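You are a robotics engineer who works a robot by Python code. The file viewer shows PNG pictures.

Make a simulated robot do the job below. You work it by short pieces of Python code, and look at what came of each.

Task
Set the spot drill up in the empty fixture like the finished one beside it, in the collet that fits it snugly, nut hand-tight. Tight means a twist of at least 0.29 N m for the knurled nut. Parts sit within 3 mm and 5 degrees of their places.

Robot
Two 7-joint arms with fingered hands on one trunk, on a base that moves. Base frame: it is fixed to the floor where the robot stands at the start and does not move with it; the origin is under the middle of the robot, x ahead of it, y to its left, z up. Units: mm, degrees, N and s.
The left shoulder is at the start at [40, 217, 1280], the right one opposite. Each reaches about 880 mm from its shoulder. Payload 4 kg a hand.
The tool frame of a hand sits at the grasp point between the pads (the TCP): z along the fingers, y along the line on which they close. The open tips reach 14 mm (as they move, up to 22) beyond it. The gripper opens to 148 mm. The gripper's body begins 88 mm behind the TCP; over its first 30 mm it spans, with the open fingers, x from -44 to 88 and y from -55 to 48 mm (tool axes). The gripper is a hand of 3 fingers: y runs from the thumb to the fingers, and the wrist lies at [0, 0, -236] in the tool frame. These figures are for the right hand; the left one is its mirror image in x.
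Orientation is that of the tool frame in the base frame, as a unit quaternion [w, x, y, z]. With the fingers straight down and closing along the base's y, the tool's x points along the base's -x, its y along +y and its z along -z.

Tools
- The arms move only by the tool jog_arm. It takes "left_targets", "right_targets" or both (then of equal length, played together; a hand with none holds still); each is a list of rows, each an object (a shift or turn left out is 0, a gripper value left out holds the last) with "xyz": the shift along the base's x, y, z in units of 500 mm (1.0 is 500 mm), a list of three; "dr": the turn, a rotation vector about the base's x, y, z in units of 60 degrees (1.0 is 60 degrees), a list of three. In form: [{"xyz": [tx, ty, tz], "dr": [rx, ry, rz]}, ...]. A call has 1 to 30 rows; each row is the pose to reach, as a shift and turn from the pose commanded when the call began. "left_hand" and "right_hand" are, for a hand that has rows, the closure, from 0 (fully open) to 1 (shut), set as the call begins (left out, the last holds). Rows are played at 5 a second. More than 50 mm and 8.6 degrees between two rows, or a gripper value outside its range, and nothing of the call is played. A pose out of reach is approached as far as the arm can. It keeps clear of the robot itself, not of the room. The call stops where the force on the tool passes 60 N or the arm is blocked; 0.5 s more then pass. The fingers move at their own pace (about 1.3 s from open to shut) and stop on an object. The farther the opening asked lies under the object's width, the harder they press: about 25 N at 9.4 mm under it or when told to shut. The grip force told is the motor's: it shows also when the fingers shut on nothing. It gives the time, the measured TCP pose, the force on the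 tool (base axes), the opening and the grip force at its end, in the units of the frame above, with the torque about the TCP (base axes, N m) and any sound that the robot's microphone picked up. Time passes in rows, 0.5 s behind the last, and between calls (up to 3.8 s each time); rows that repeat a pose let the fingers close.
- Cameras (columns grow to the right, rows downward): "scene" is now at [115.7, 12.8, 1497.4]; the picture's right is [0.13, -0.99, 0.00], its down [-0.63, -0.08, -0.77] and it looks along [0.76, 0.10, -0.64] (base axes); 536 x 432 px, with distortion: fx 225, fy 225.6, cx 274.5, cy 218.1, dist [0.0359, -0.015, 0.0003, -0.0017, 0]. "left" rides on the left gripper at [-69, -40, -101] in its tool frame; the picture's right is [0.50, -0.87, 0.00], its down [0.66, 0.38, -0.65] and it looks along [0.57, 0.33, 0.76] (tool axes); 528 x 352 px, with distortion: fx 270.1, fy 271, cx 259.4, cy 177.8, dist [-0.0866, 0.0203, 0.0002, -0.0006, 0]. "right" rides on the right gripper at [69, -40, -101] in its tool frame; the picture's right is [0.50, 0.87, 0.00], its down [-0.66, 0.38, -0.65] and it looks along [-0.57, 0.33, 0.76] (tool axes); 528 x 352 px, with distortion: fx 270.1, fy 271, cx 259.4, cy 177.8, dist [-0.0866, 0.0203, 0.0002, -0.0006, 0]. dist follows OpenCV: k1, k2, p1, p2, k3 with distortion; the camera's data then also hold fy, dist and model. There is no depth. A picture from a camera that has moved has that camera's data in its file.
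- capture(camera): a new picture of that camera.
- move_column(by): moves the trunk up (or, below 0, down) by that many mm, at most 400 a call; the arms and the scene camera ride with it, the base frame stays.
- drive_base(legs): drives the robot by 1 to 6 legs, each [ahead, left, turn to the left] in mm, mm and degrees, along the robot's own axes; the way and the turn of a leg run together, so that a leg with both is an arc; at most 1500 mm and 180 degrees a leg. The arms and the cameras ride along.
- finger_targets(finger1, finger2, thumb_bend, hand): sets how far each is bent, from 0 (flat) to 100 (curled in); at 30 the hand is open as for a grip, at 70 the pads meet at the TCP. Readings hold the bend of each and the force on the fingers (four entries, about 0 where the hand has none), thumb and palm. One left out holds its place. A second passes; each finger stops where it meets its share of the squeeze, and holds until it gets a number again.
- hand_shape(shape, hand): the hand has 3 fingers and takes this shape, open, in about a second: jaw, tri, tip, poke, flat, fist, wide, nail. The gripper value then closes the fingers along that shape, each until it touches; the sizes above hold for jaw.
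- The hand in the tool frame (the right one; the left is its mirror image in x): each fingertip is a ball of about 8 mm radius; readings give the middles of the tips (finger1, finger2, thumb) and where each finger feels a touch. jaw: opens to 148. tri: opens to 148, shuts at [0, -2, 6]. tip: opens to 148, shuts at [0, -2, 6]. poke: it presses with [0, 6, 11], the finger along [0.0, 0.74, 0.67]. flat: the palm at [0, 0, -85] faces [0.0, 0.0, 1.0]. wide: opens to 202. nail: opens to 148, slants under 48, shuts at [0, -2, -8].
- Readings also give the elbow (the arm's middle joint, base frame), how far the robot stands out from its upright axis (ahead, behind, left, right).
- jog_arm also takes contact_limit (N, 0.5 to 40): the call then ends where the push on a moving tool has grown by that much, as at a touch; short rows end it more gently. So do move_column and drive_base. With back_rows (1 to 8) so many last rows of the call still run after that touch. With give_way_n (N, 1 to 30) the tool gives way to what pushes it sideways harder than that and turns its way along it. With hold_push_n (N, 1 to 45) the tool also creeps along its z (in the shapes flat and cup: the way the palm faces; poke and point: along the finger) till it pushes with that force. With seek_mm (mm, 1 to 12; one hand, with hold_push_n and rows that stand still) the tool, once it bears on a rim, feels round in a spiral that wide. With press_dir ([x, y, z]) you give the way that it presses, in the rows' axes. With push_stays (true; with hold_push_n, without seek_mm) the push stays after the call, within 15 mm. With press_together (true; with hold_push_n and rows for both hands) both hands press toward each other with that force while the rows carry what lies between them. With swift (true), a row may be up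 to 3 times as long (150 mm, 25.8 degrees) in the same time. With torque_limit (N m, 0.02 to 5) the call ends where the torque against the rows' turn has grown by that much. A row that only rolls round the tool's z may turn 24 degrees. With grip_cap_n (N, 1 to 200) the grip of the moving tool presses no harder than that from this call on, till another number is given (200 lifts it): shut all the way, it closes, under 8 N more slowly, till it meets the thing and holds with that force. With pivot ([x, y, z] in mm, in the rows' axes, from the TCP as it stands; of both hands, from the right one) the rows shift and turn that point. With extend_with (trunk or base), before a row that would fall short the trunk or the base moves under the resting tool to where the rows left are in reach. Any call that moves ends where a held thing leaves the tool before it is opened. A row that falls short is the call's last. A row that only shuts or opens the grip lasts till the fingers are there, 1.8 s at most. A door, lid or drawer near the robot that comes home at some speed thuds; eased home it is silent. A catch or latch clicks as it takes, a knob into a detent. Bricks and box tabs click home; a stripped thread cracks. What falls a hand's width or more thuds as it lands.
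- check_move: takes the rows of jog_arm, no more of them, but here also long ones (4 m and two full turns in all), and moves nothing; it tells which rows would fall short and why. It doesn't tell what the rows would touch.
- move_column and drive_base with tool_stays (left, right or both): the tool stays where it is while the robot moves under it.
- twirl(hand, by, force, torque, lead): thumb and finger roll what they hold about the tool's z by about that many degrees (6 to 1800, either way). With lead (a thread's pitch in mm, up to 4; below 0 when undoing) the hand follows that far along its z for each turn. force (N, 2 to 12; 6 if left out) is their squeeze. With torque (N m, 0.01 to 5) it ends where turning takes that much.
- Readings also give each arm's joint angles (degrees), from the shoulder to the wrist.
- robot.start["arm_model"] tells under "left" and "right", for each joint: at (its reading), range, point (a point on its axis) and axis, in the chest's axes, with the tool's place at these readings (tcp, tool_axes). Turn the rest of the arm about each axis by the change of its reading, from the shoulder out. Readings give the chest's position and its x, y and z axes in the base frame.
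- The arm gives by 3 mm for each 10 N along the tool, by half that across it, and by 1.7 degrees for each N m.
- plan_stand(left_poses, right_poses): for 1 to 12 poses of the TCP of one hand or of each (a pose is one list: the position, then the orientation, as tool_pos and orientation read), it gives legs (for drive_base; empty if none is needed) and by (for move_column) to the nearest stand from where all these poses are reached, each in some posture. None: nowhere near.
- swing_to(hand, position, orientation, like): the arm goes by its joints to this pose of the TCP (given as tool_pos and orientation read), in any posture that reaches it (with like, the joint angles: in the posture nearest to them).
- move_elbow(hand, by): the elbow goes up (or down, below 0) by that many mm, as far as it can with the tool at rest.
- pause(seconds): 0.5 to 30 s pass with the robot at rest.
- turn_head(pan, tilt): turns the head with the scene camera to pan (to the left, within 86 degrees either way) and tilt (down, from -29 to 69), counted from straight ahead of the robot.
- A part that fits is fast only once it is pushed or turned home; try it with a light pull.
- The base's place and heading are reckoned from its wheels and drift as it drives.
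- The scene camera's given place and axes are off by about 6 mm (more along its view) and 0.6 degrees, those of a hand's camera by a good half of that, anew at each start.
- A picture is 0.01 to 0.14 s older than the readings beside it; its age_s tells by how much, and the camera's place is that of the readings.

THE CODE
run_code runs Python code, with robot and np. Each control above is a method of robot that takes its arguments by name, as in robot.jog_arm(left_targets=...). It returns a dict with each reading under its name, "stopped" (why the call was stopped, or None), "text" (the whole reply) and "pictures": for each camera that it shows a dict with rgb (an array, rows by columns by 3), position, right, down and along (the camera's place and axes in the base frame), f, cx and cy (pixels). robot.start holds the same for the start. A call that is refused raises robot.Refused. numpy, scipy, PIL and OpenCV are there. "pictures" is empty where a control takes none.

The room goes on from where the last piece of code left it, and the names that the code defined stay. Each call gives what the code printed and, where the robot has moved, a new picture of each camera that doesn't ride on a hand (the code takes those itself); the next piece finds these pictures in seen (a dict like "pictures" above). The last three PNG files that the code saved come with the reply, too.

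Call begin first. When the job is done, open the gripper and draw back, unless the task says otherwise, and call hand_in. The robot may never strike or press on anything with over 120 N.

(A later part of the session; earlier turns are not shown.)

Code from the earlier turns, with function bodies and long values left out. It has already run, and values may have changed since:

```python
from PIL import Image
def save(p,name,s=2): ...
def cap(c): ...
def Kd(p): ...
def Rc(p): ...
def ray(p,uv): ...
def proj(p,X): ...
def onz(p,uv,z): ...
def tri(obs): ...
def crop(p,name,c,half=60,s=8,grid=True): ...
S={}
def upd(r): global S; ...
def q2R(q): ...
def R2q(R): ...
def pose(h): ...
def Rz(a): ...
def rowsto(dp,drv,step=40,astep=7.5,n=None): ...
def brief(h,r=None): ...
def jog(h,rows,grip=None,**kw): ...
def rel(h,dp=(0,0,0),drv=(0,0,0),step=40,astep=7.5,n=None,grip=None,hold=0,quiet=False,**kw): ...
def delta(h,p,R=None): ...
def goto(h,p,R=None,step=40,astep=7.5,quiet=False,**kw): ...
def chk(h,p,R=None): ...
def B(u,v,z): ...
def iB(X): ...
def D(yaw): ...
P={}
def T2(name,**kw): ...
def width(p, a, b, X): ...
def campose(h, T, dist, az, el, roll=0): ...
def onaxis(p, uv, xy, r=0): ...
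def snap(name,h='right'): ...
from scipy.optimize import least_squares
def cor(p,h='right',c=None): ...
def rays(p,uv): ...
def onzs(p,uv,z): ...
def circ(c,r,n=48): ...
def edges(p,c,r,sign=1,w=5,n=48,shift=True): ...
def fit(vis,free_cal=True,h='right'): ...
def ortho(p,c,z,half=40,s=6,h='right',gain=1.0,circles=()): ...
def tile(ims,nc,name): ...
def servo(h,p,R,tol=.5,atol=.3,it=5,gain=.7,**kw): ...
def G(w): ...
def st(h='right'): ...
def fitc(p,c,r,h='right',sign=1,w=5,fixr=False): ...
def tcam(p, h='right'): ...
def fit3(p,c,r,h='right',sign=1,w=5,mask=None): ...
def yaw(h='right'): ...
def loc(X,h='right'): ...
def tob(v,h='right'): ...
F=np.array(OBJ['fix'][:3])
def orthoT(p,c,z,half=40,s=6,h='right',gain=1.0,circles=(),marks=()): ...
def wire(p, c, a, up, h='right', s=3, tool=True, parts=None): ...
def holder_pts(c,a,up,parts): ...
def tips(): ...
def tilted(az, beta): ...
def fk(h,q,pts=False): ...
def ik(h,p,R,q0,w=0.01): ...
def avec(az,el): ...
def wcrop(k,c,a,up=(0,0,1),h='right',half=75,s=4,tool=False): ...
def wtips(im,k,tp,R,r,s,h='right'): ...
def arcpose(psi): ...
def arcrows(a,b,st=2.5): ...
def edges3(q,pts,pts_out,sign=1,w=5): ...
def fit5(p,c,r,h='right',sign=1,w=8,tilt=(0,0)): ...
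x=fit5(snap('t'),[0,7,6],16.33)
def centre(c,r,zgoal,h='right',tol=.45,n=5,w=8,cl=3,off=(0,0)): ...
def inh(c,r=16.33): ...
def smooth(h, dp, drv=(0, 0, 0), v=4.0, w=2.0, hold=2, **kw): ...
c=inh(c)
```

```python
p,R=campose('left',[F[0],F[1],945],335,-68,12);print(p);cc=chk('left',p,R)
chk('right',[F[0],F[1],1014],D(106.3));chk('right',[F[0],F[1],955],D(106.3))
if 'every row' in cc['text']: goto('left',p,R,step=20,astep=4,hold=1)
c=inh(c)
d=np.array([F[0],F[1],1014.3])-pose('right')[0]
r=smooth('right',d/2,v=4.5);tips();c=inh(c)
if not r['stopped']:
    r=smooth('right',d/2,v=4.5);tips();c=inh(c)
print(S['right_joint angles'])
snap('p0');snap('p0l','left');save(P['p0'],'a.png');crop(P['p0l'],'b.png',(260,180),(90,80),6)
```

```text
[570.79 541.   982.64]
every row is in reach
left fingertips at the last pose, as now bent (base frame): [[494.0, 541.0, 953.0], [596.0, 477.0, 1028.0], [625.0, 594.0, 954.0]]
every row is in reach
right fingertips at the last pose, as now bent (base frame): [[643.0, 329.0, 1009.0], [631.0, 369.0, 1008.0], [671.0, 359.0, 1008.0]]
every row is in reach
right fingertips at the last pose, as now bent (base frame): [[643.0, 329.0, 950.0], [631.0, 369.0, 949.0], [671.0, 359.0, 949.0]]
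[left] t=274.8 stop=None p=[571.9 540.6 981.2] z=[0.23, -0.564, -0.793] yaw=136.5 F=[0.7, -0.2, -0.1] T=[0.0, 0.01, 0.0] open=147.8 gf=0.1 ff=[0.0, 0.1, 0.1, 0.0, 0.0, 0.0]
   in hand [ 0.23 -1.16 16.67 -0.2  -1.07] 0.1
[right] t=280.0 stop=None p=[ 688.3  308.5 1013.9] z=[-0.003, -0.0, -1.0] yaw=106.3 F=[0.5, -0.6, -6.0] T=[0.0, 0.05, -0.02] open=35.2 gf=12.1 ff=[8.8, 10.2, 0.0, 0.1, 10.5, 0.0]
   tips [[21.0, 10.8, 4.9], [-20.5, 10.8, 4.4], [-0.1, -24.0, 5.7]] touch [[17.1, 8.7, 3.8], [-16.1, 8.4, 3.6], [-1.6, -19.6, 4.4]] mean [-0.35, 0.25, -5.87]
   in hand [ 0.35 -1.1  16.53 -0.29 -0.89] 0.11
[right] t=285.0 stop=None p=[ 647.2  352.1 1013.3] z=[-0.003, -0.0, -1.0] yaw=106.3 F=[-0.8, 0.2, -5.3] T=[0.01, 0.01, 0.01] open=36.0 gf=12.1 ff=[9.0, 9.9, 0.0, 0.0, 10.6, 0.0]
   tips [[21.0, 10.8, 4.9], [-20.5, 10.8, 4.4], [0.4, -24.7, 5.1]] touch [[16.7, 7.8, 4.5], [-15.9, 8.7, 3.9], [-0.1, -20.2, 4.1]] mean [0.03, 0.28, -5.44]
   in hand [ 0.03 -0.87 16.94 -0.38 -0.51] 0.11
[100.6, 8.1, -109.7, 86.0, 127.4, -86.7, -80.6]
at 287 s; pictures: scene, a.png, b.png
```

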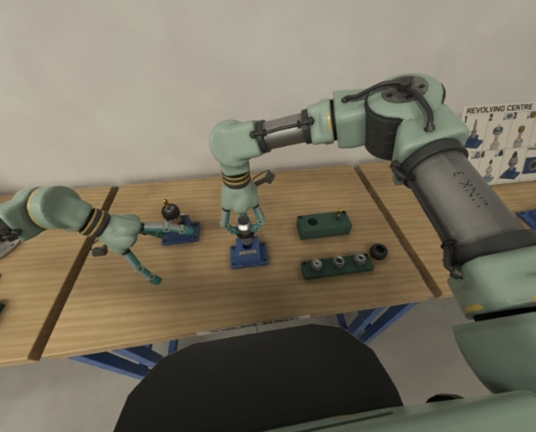

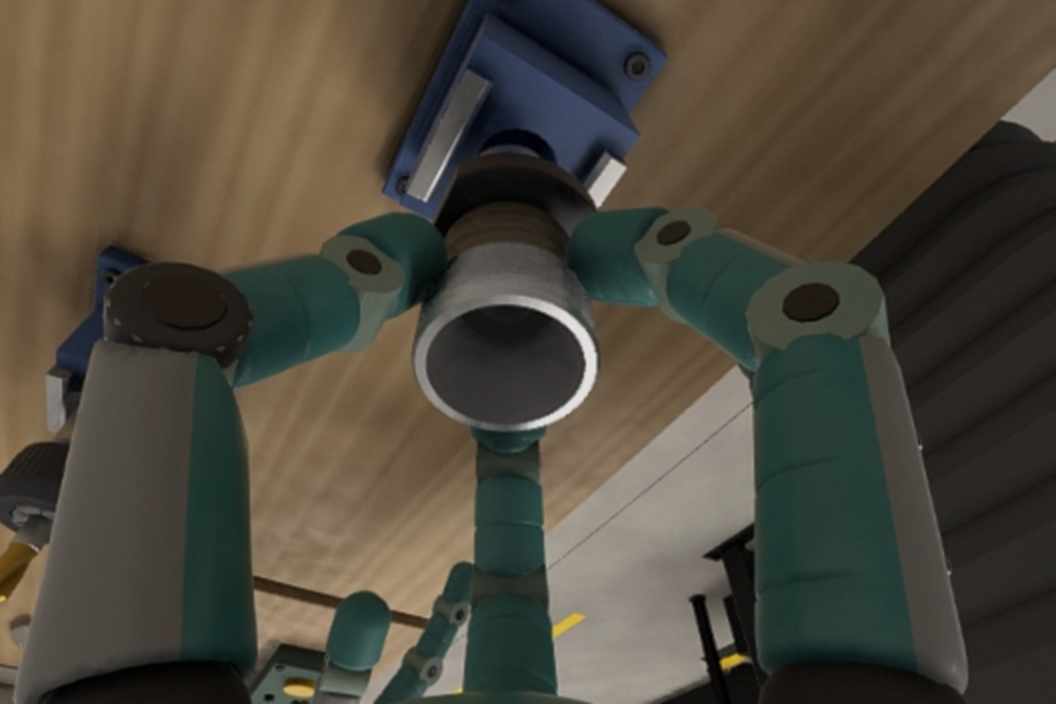

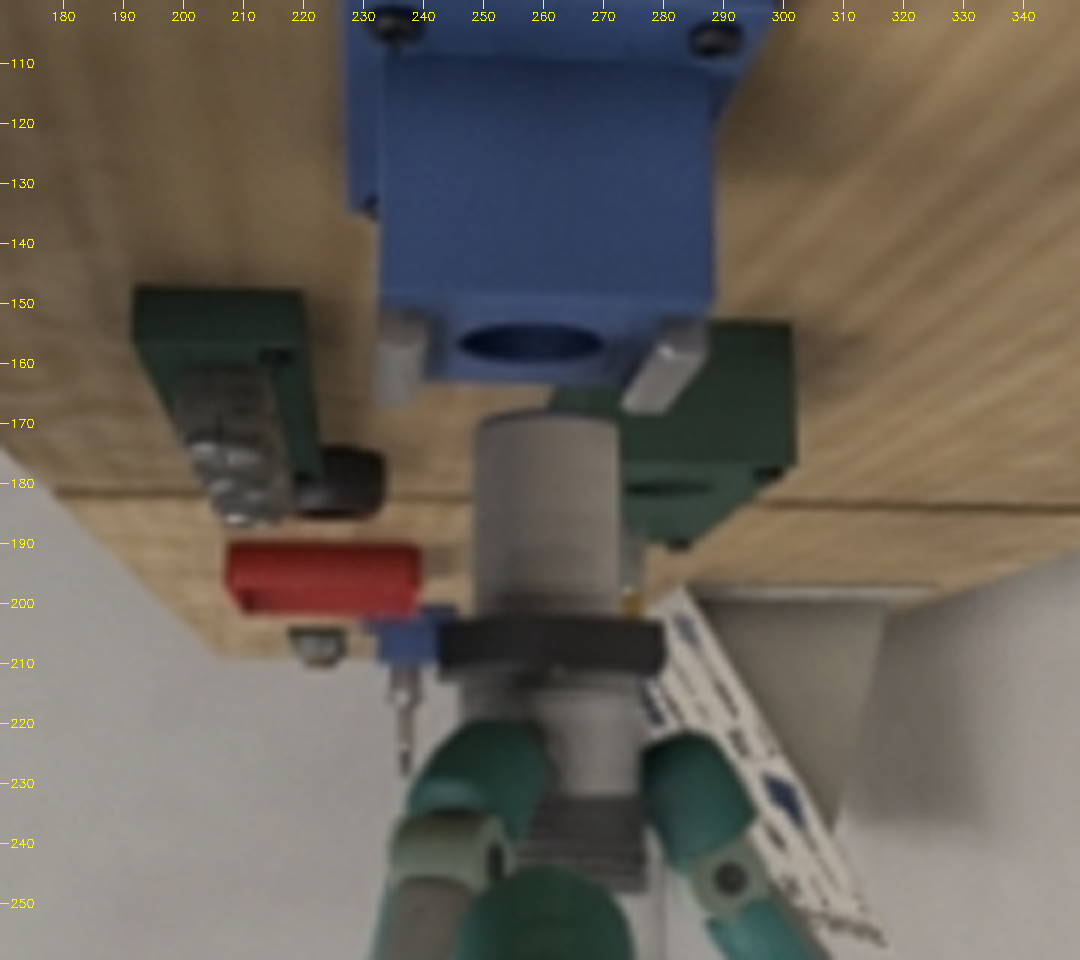

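```python
zh=918-pose('right')[0][2]
a=orthoT(P['p0'],[0,0],zh,42,8,gain=1.8,circles=[15.4])
b=orthoT(P['p0'],[0,0],c[2]-93,42,8,gain=1.8,circles=[14.7])
tile([a,b],2,'a.png');print(zh,tob([1,0,0]),tob([0,1,0]))
```

```text
-95.29999999999995 [-0.28  0.96  0.  ] [-0.96 -0.28  0.  ]
at 287 s; pictures: a.png
```

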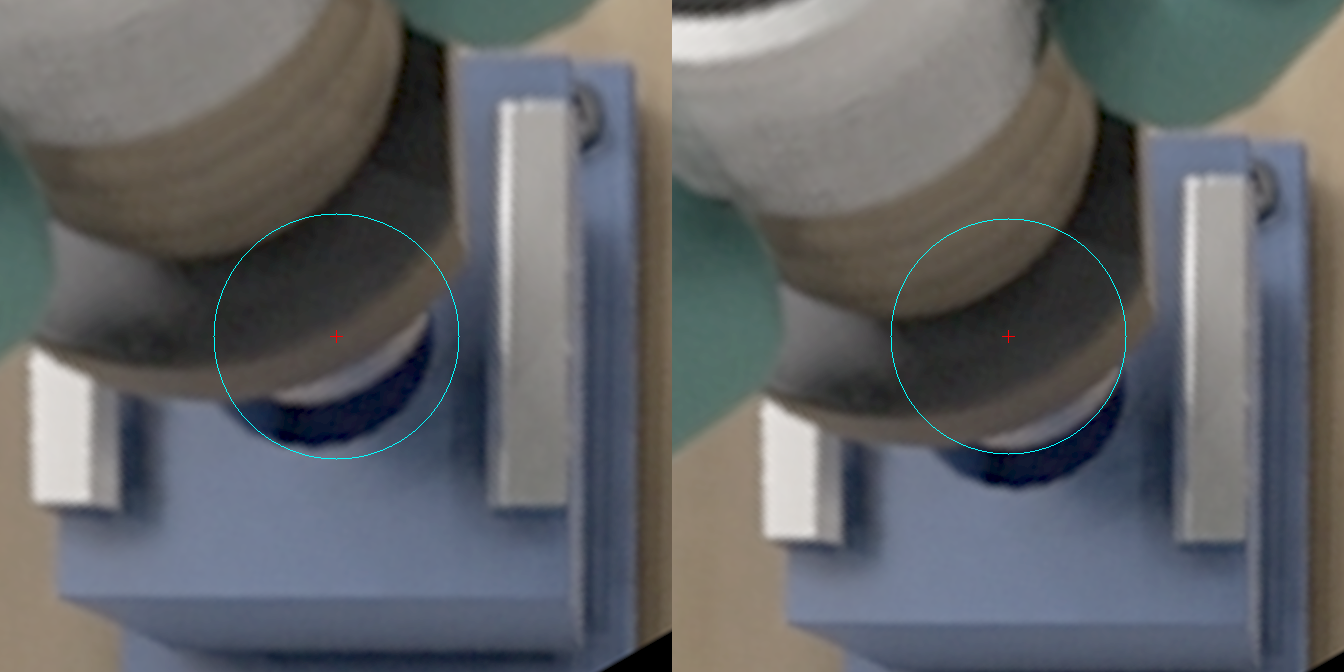

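```python
r=smooth('right',tob([0.4,2.9,-14]),v=3);c=inh(c)
snap('p1');snap('p1l','left')
zh=918-pose('right')[0][2]
a=orthoT(P['p1'],[0,0],zh,42,8,gain=1.8,circles=[15.4])
b=orthoT(P['p1'],[0,0],c[2]-42.7,42,8,gain=1.8,circles=[27])
tile([a,b],2,'a.png');crop(P['p1l'],'b.png',(260,175),(45,40),12)
```

```text
[right] t=288.6 stop=None p=[ 645.3  350.9 1000.3] z=[-0.003, -0.0, -1.0] yaw=106.3 F=[0.2, 0.5, -5.8] T=[0.01, 0.0, 0.05] open=36.0 gf=11.7 ff=[8.9, 10.0, 0.1, 0.0, 10.6, 0.0]
   in hand [ 0.05 -0.86 16.91 -0.46 -0.54] 0.11
at 290 s; pictures: scene, a.png, b.png
```

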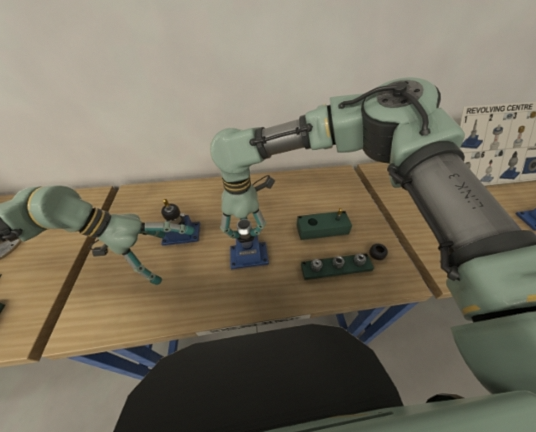

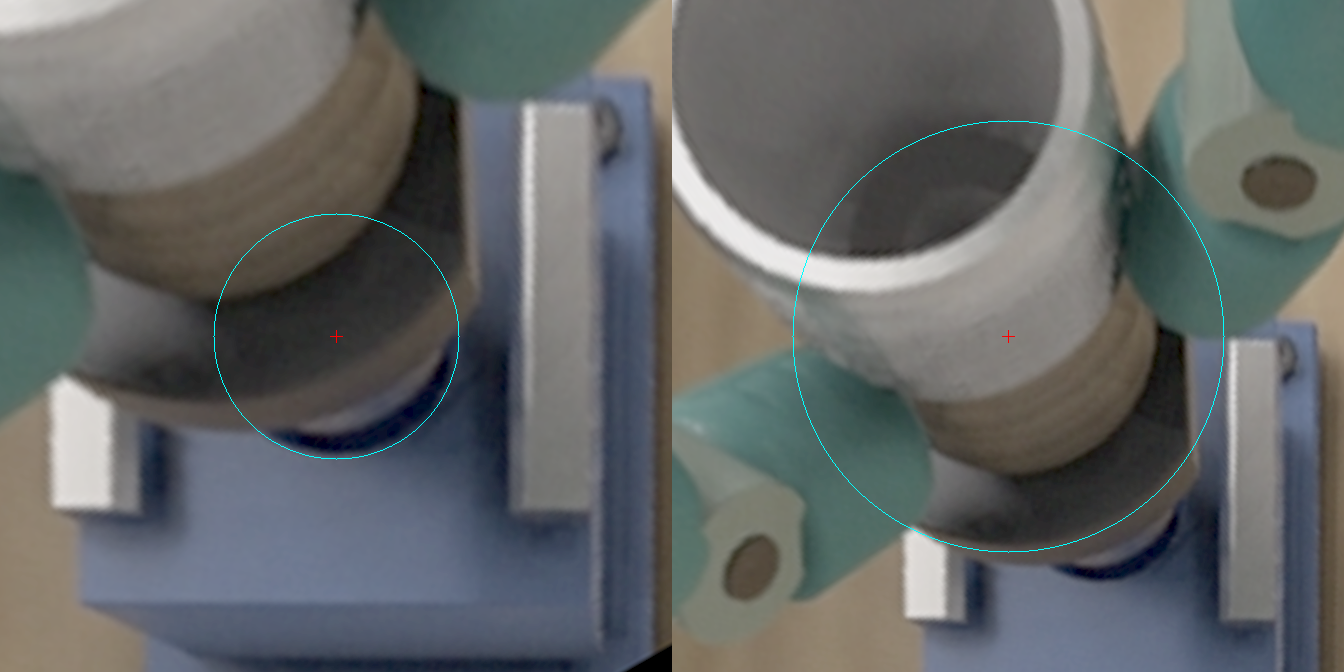

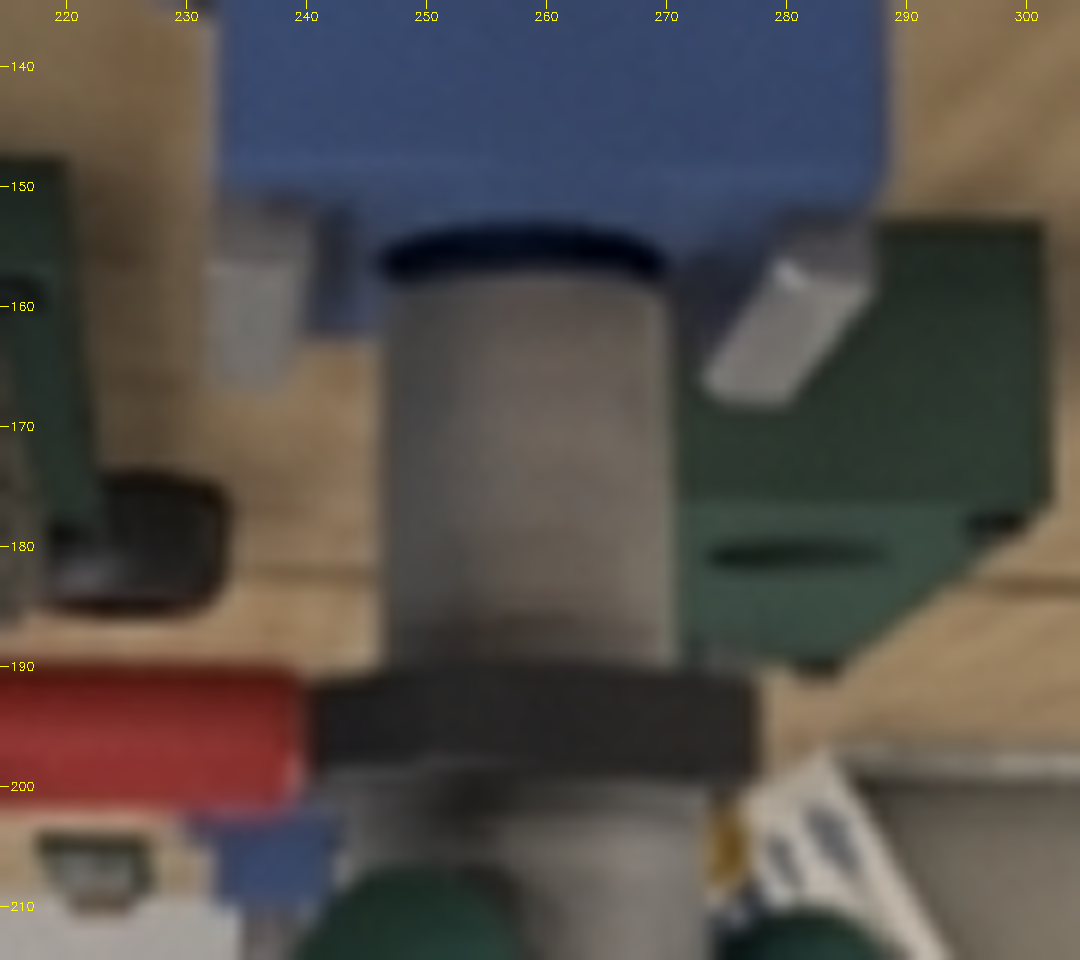

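```python
r=rel('right',(0,0,0),(0,0,-2),n=3,hold=1,quiet=True)
r=rel('right',(0,0,-30),step=1.5,contact_limit=3,hold=2);tips();c=inh(c)
snap('p2');snap('p2l','left')
zh=918-pose('right')[0][2]
b=orthoT(P['p2'],[0,0],c[2]-42.7,42,8,gain=1.8,circles=[27])
tile([b],1,'a.png');crop(P['p2l'],'b.png',(260,175),(45,40),12)
```

```text
[right] t=295.9 stop=None p=[644.  351.2 971. ] z=[-0.001, -0.004, -1.0] yaw=104.2 F=[0.4, -0.2, -5.3] T=[-0.04, -0.04, -0.01] open=36.0 gf=11.7 ff=[8.8, 9.8, 0.0, 0.0, 9.9, 0.0]
   tips [[21.0, 10.8, 4.9], [-20.5, 10.8, 4.4], [0.4, -24.7, 5.1]] touch [[17.0, 7.7, 4.4], [-15.5, 8.7, 4.0], [-0.2, -20.0, 3.2]] mean [0.92, -0.47, -5.28]
   in hand [ 0.09 -0.71 16.93 -0.06 -0.02] 0.1
at 297 s; pictures: scene, a.png, b.png
```

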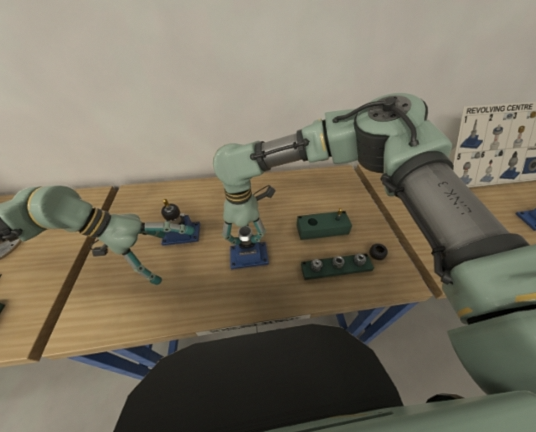

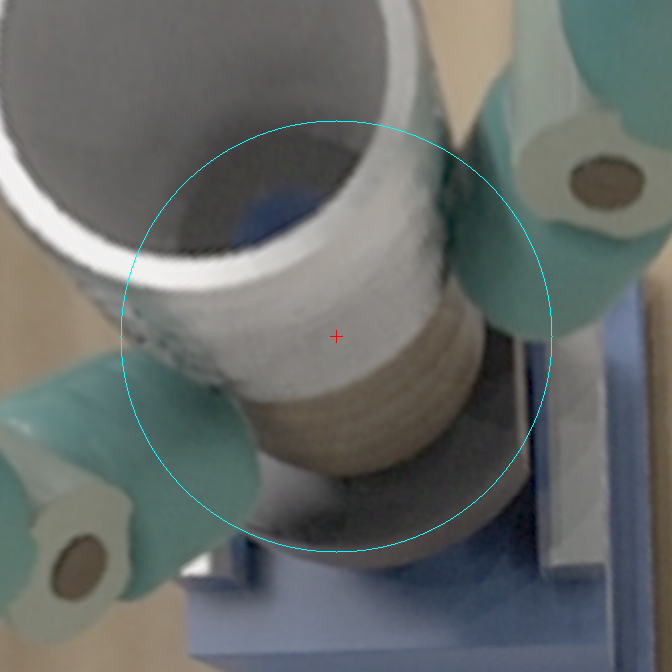

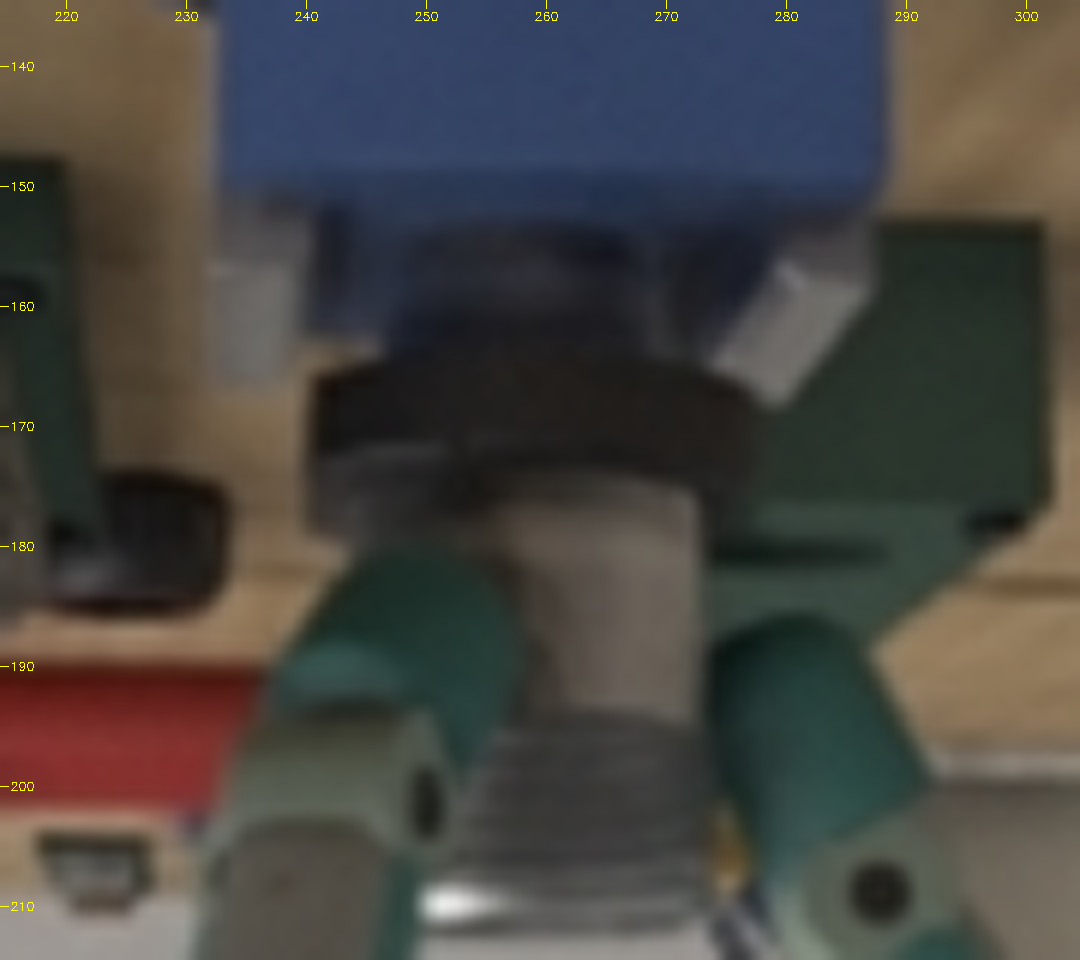

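```python
r=rel('right',(0,0,-22),step=1.2,contact_limit=7,hold=2);tips();c=inh(c)
r=rel('right',n=1,hold=3);tips()
snap('p3');snap('p3l','left')
b=orthoT(P['p3'],[0,0],c[2]-42.7,42,8,gain=1.8,circles=[27])
tile([b],1,'a.png');crop(P['p3l'],'b.png',(260,170),(45,40),12)
print('rim z',pose('right')[0][2]+c[2])
```

```text
[right] t=301.7 stop=stopped in row 19 (right hand): the force on the tool changed by as much as was asked; the commanded pose now lies on the row's line, as far along as the tool got p=[643.3 352.6 953.4] z=[-0.001, -0.004, -1.0] yaw=104.2 F=[-0.7, -0.9, -3.2] T=[0.04, -0.02, 0.03] open=36.6 gf=11.9 ff=[10.1, 10.2, 0.1, 0.1, 10.5, 0.0]
   tips [[21.0, 10.8, 4.9], [-20.5, 10.8, 4.4], [0.4, -24.7, 5.1]] touch [[16.6, 8.2, 4.1], [-16.4, 8.7, 3.7], [-0.4, -19.8, 3.9]] mean [0.45, -0.72, -5.88]
   in hand [-0.02 -0.71 17.43 -0.38  0.22] 0.09
[right] t=303.0 stop=None p=[643.4 352.6 953.5] z=[-0.001, -0.004, -1.0] yaw=104.2 F=[0.0, -0.9, -3.6] T=[0.02, -0.02, 0.0] open=36.6 gf=12.2 ff=[10.3, 10.4, 0.0, 0.0, 10.5, 0.0]
   tips [[21.0, 10.8, 4.9], [-20.5, 10.8, 4.4], [0.4, -24.7, 5.1]] touch [[17.2, 7.5, 5.0], [-15.8, 9.0, 3.7], [0.1, -19.9, 4.0]] mean [-0.24, -0.81, -3.71]
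rim z 970.9321978382926
at 304 s; pictures: scene, a.png, b.png
```

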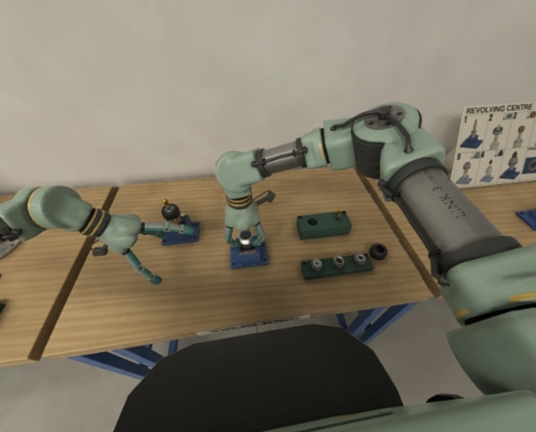

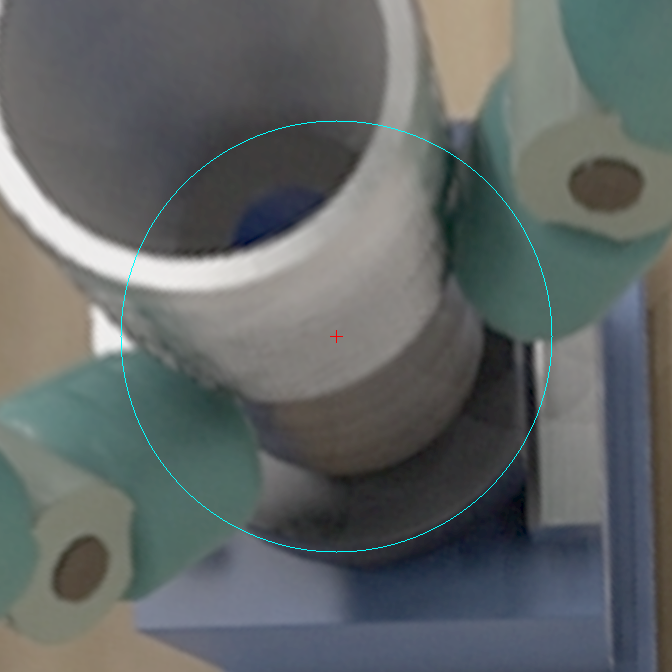

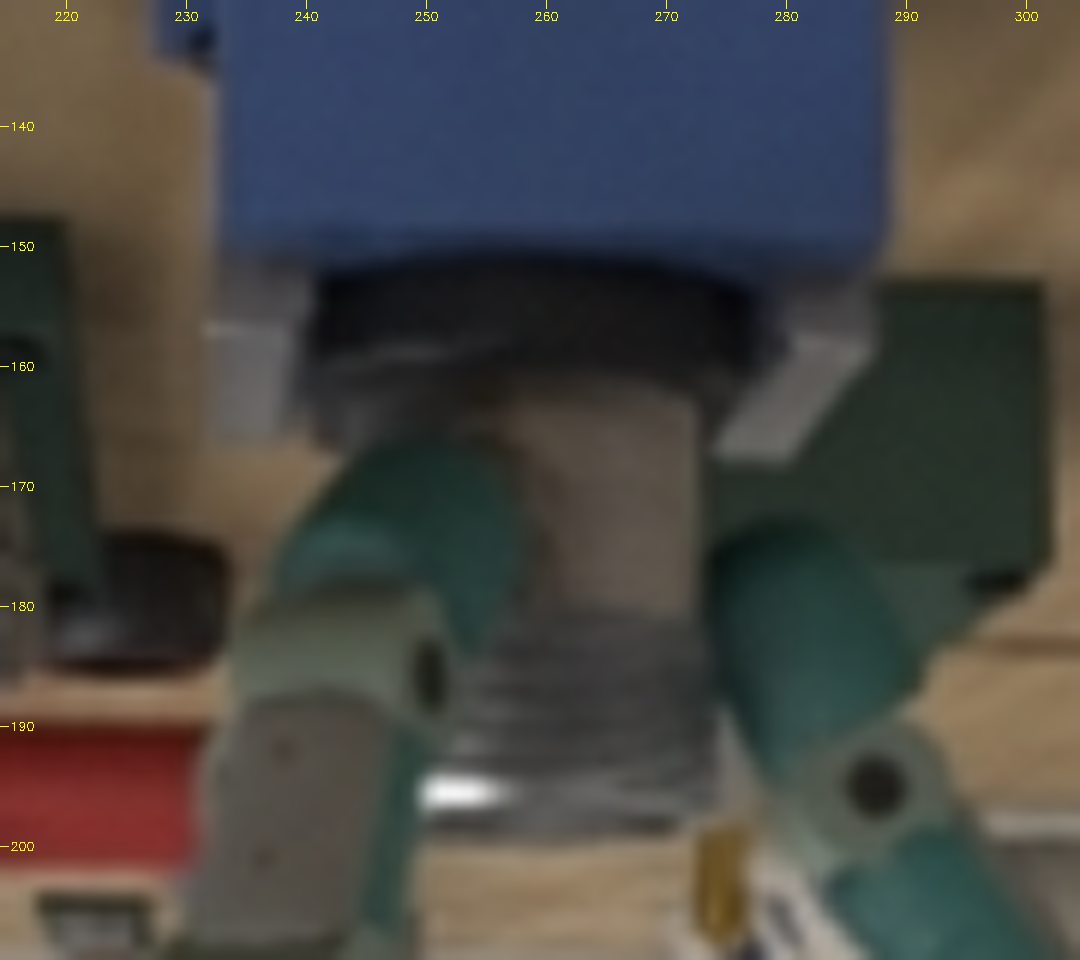

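```python
r=rel('right',(0,0,-1.5),hold=3);tips()
r=rel('right',n=1,hold=3,grip=G(62));c=inh(c)
r=rel('right',(0,0,50),step=8,hold=1)
r=rel('right',(0,0,0),(0,0,-118),astep=7,hold=2)
x=fit5(snap('q0'),[0,0,-32],16.33);print(x);HF=pose('right')[0]+tob(x[0][:3]);print(HF,S['right_joint angles'])
save(P['q0'],'a.png')
for n,X in [('c1',[656,16,905]),('drill',[795,77,950]),('nut',[707,-52,885])]:
    print(n);chk('right',X,D(-14))
```

```text
[right] t=305.0 stop=None p=[643.6 352.8 953.1] z=[-0.001, -0.004, -1.0] yaw=104.2 F=[-0.7, -0.6, -0.7] T=[0.01, -0.02, -0.03] open=36.7 gf=11.8 ff=[10.3, 10.0, 0.0, 0.0, 9.6, 0.0]
   tips [[21.0, 10.8, 4.9], [-20.5, 10.8, 4.4], [0.4, -24.7, 5.1]] touch [[17.1, 8.9, 4.3], [-16.0, 9.3, 3.9], [0.7, -19.9, 3.7]] mean [-0.63, -0.65, -0.81]
[right] t=308.0 stop=None p=[643.8 353.1 953.1] z=[-0.001, -0.004, -1.0] yaw=104.2 F=[-0.4, 0.0, -1.4] T=[0.0, 0.02, 0.01] open=62.7 gf=0.0 ff=[0.0, 0.0, 0.1, 0.0, 0.0, 0.0]
   in hand [-0.46 -0.43 18.01 -0.05  0.26] 0.11
[right] t=310.6 stop=None p=[ 642.8  351.  1001.9] z=[-0.002, -0.003, -1.0] yaw=104.2 F=[-1.5, -0.4, 0.0] T=[0.0, 0.03, -0.03] open=62.7 gf=0.2 ff=[0.0, 0.0, 0.1, 0.0, 0.2, 0.2]
[right] t=314.8 stop=None p=[ 644.7  351.5 1002.2] z=[-0.002, 0.0, -1.0] yaw=-14.0 F=[0.6, 0.8, 0.1] T=[0.03, 0.01, 0.02] open=62.7 gf=0.1 ff=[0.0, 0.0, 0.1, 0.0, 0.0, 0.0]
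(array([  1.02,   0.02, -29.71,   0.52,   0.47]), array([0.01, 0.  , 1.  ]), 0.13, 72)
[645.28 351.55 972.39] [108.5, 3.4, -124.7, 86.4, 133.2, -70.0, 30.1]
c1
every row is in reach
right fingertips at the last pose, as now bent (base frame): [[628.0, 42.0, 900.0], [693.0, 26.0, 901.0], [647.0, -22.0, 900.0]]
drill
every row is in reach
right fingertips at the last pose, as now bent (base frame): [[767.0, 103.0, 945.0], [832.0, 87.0, 946.0], [786.0, 39.0, 945.0]]
nut
every row is in reach
right fingertips at the last pose, as now bent (base frame): [[679.0, -26.0, 880.0], [744.0, -42.0, 881.0], [698.0, -90.0, 880.0]]
at 315 s; pictures: scene, a.png
```

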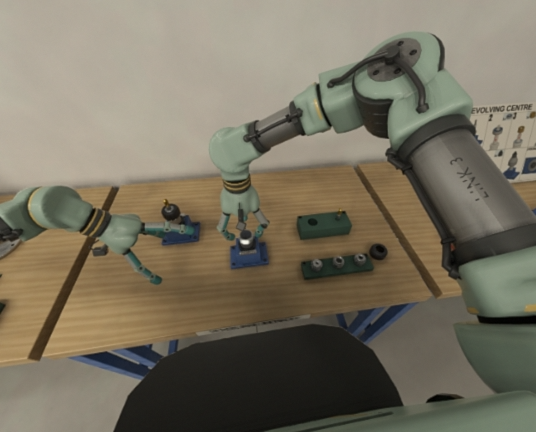

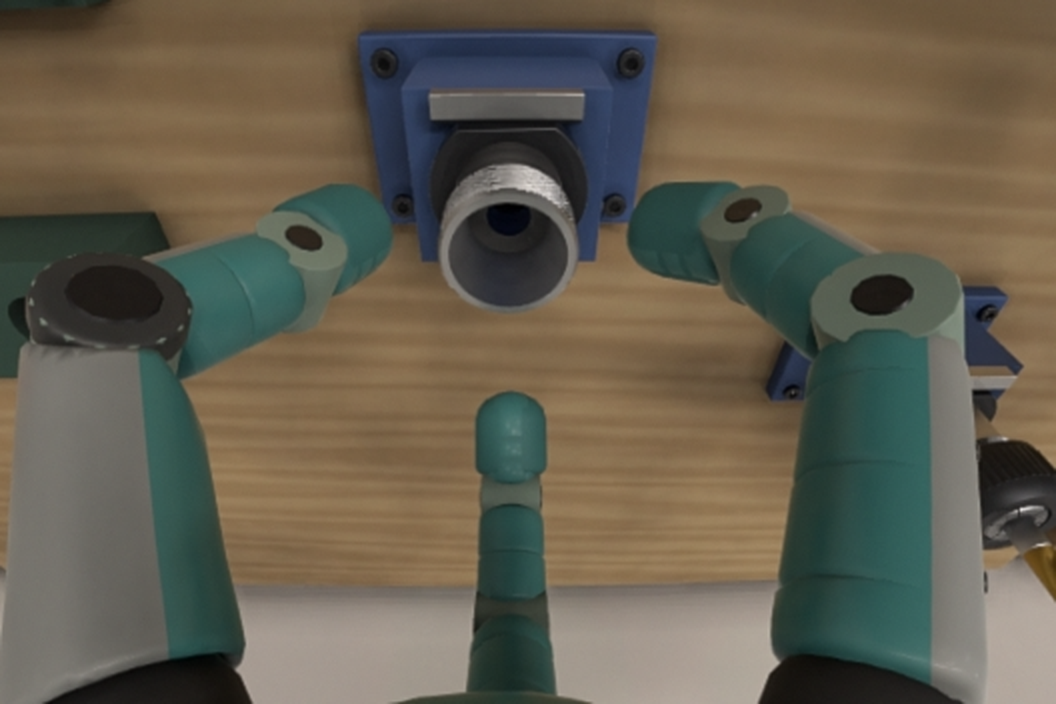

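```python
r=goto('right',[795,77,1002],D(-14),step=30,hold=1)
r=rel('right',(0,0,-32),step=6,hold=2,contact_limit=3)
snap('dr0')
crop(P['dr0'],'a.png',(258,120),(50,60),9)
r=rel('right',(0,0,32),step=10,quiet=True)
r=goto('right',[656,16,1000],D(-14),step=30,hold=0,quiet=True)
r=goto('right',[656,16,935],D(-14),step=15,hold=2)
snap('c0');save(P['c0'],'b.png')
print(S['right_joint angles'])
```

```text
[right] t=318.1 stop=None p=[ 794.8   77.2 1001.8] z=[0.002, -0.004, -1.0] yaw=-13.9 F=[0.7, 0.4, -0.5] T=[-0.01, -0.02, 0.0] open=62.7 gf=0.0 ff=[0.0, 0.0, 0.1, 0.1, 0.0, 0.0]
[right] t=320.1 stop=None p=[794.9  75.8 971.1] z=[0.003, -0.004, -1.0] yaw=-13.9 F=[0.7, -0.1, 0.2] T=[-0.02, 0.0, 0.02] open=62.7 gf=0.0 ff=[0.0, 0.0, 0.1, 0.0, 0.0, 0.0]
[right] t=326.1 stop=None p=[657.9  16.8 934.8] z=[-0.002, 0.004, -1.0] yaw=-13.8 F=[-0.3, 0.5, 0.7] T=[-0.02, 0.02, 0.0] open=62.7 gf=0.1 ff=[0.0, 0.1, 0.0, 0.0, 0.1, 0.0]
[101.2, 56.7, -125.2, 114.7, 105.6, -75.1, 18.5]
at 327 s; pictures: scene, a.png, b.png
```

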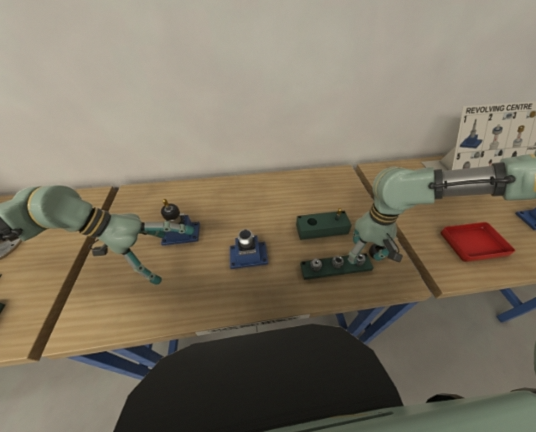

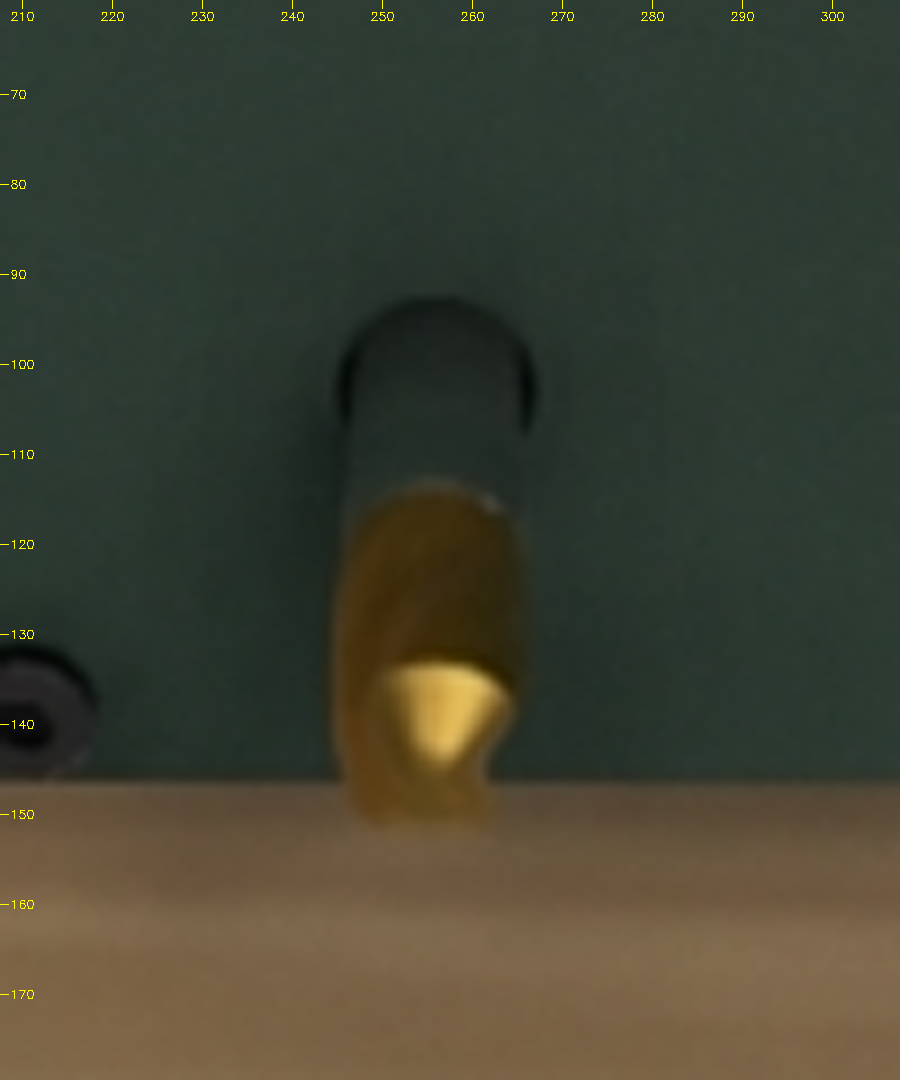

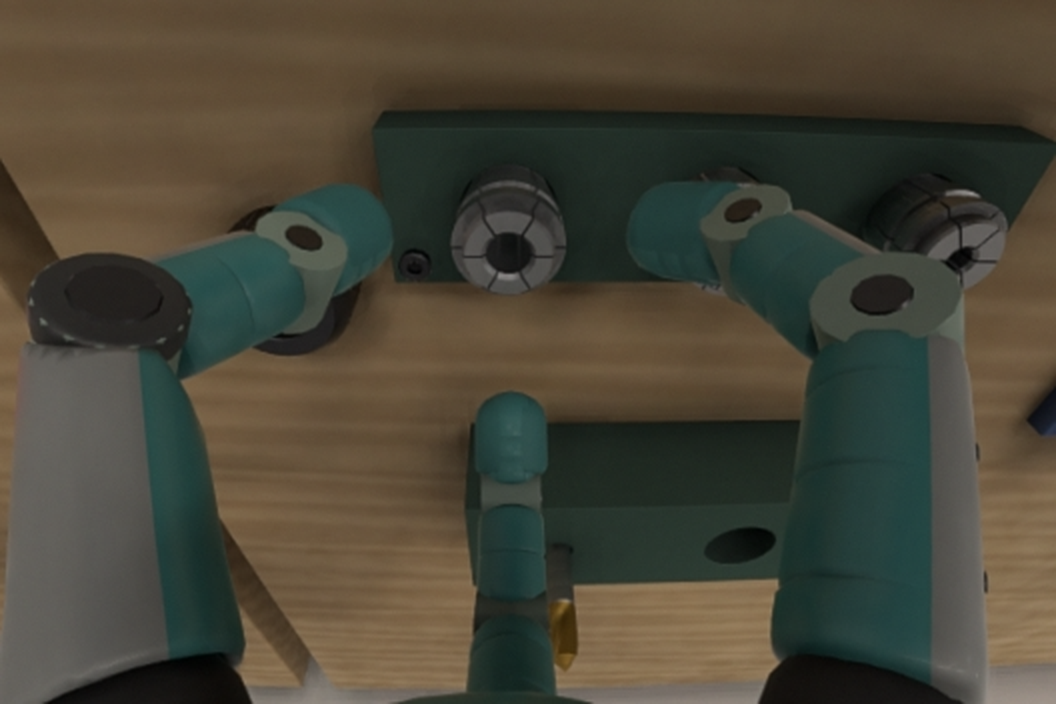

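```python
q=cor(P['dr0'])
print('shank at block',width(q,(247.0,103),(265.2,103),[795,77,909]),'hole',width(q,(245.0,103),(267.3,103),[795,77,909]),'gold',width(q,(244.7,130),(266.5,130),[795,77,943]))
DR=onz(q,(256.1,102.8),909);print(DR,'tip',onaxis(q,(256.5,144),DR),'gold start',onaxis(q,(256,113),DR,6))
zc=906-pose('right')[0][2]
x=fit5(P['c0'],[0,0,zc],6.45,w=6);print(x)
for z in (zc-2,zc,zc+2):
    q=tcam(P['c0']);E=edges(q,[x[0][0],x[0][1],x[0][2]],6.45,w=1);W=onzs(q,E,z)
    s=least_squares(lambda y:np.linalg.norm(W[:,:2]-y[:2],axis=1)-y[2],[0,0,6.4],loss='soft_l1',f_scale=.2);print(z,s.x)
crop(P['c0'],'a.png',(255,115),(40,40),12)
crop(P['n0'],'b.png',(490,70),(38,70),8)
```

```text
shank at block 11.66 hole 14.29 gold 11.84
[795.12  78.45 909.  ] tip (956.2, 0.4) gold start (934.5, -0.0)
(array([ -1.03,  -0.84, -28.61,   0.83,   0.55]), array([0.02, 0.  , 1.  ]), 0.29, 72)
-30.700000000000045 [ 0.06 -0.33  6.46]
-28.700000000000045 [-0.96 -0.9   6.36]
-26.700000000000045 [-1.97 -1.46  6.26]
at 327 s; pictures: a.png, b.png
```

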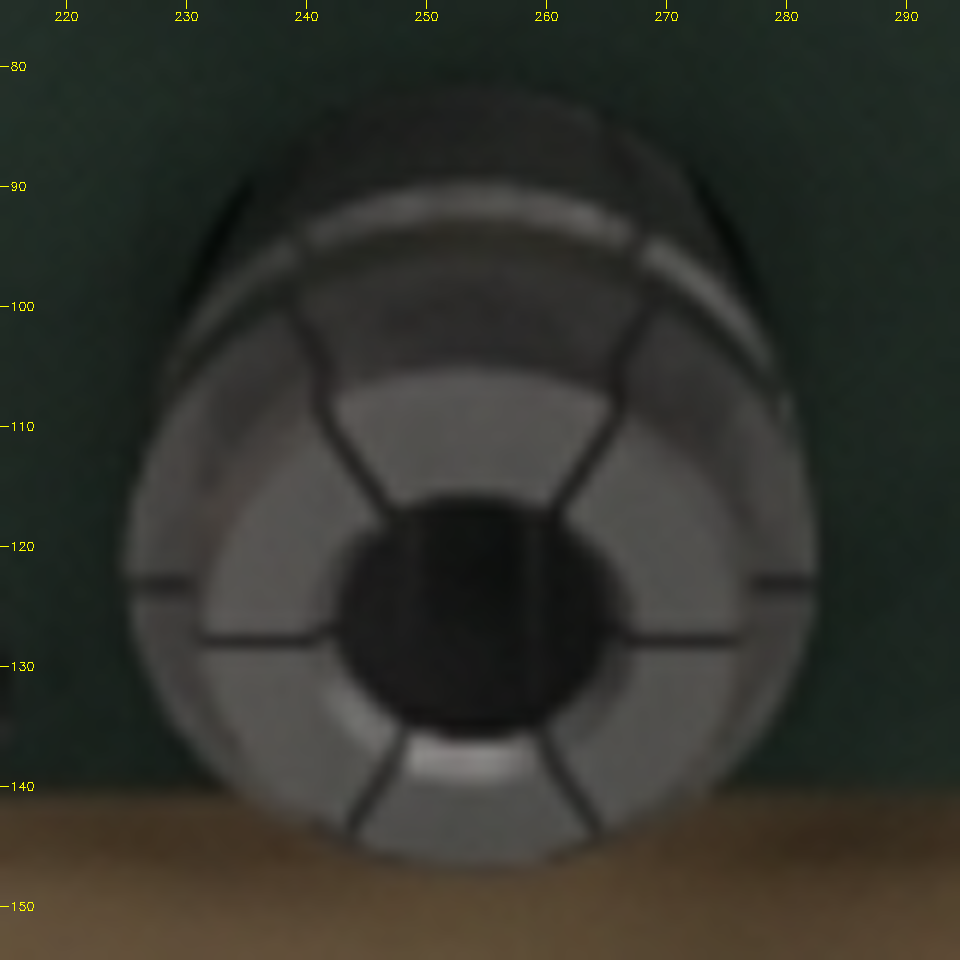

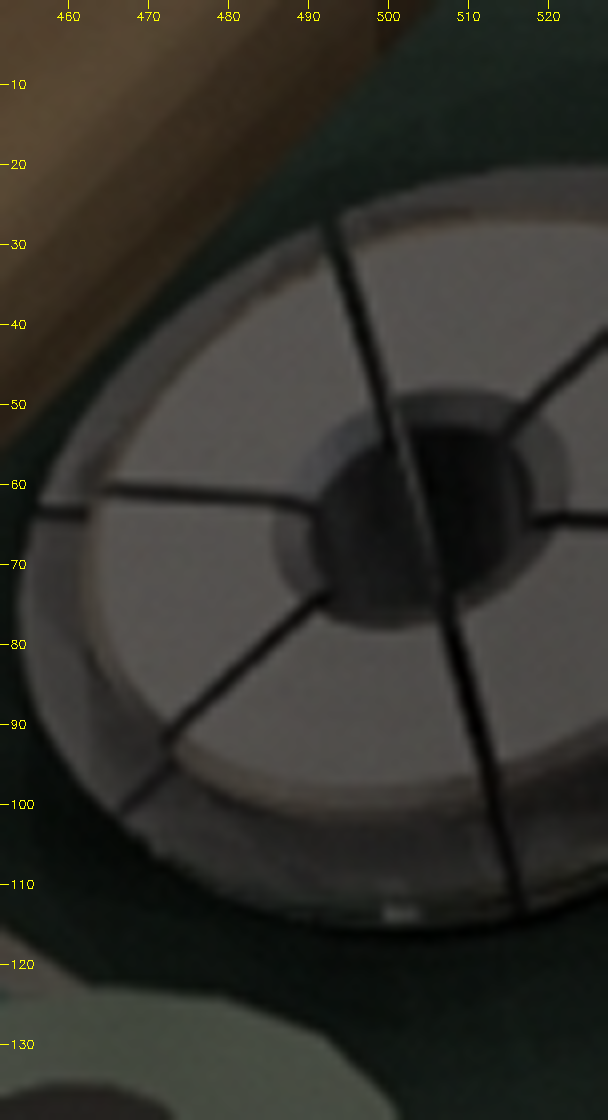

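```python
r=rel('right',tob([-0.6,-0.6,0])+[0,0,-20],step=5,hold=2,grip=G(50),contact_limit=3)
snap('c1')
zc=906-pose('right')[0][2]
x=fit5(P['c1'],[0,0,zc],6.45,w=6);print(x)
tile([orthoT(P['c1'],[0,0],zc,25,12,gain=1.6,circles=[7.2,12.2]),orthoT(P['c1'],[0,0],zc-5.5,25,12,gain=1.6,circles=[15.8])],2,'a.png')
```

```text
[right] t=328.2 stop=None p=[655.8  14.3 914. ] z=[-0.002, 0.004, -1.0] yaw=-13.8 F=[-0.1, 0.7, 0.6] T=[0.01, -0.03, 0.01] open=49.2 gf=0.0 ff=[0.0, 0.1, 0.1, 0.0, 0.0, 0.0]
(array([-1.85, -0.61, -5.19,  5.28,  2.89]), array([0.1 , 0.02, 0.99]), 0.26, 72)
at 329 s; pictures: scene, a.png
```

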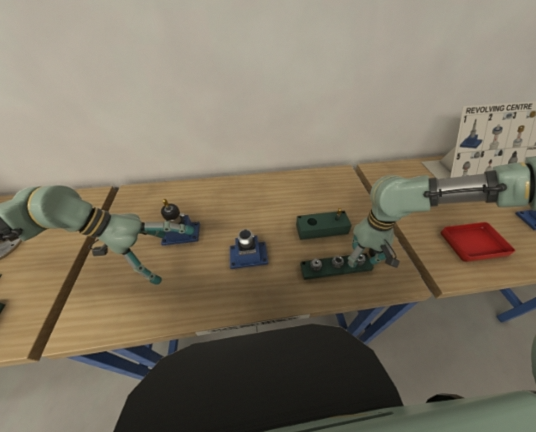

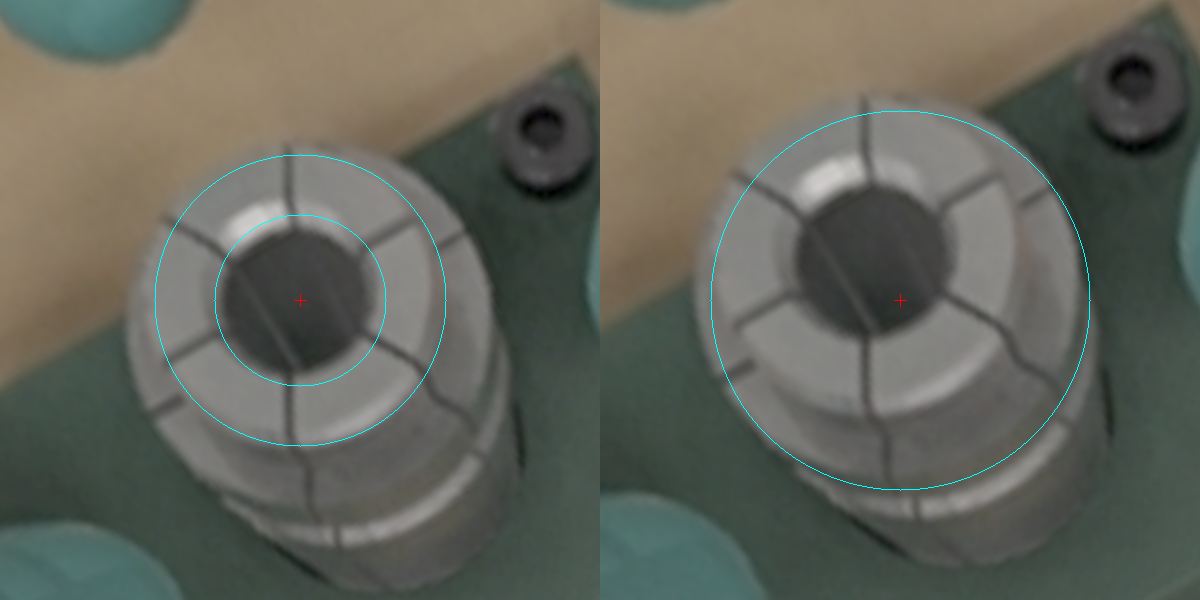

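```python
r=rel('right',tob([0.8,0.85,0])+[0,0,-11.5],step=3,hold=2,contact_limit=3)
r=rel('right',n=1,hold=4,grip=G(22),grip_cap_n=8);tips()
snap('c2')
r=smooth('right',(0,0,8),v=3,hold=3);tips()
snap('c3')
tile([orthoT(P[k],[0,0],3.5,25,12,gain=1.6,circles=[7.2,12.2]) for k in ('c2','c3')],2,'a.png')
```

```text
[right] t=330.1 stop=None p=[657.6  15.2 903.1] z=[-0.001, 0.006, -1.0] yaw=-13.8 F=[0.0, -0.6, 0.6] T=[-0.01, -0.02, 0.0] open=49.5 gf=0.1 ff=[0.1, 0.0, 0.0, 0.1, 0.0, 0.1]
[right] t=331.7 stop=None p=[657.5  15.1 902.8] z=[-0.002, 0.004, -1.0] yaw=-13.8 F=[0.1, -0.2, -0.2] T=[0.01, -0.03, -0.01] open=28.8 gf=6.9 ff=[5.2, 5.5, 0.0, 0.0, 5.4, 0.1]
   tips [[19.4, 11.0, 4.1], [-20.6, 10.8, 6.0], [0.0, -20.7, 6.4]] touch [[13.3, 9.1, 4.6], [-13.8, 8.0, 6.2], [0.1, -15.9, 5.9]] mean [-0.03, 0.15, -0.06]
[right] t=333.7 stop=None p=[657.4  15.2 909.7] z=[-0.002, 0.004, -1.0] yaw=-13.8 F=[-0.3, -0.2, -1.0] T=[0.0, -0.03, -0.02] open=30.0 gf=8.2 ff=[6.3, 6.9, 0.0, 0.1, 6.5, 0.0]
   tips [[19.4, 11.0, 4.1], [-19.3, 11.3, 5.6], [0.7, -21.2, 4.9]] touch [[14.0, 8.9, 4.8], [-14.4, 8.5, 4.6], [0.7, -15.6, 4.9]] mean [-0.14, 0.3, -1.66]
at 334 s; pictures: scene, a.png
```

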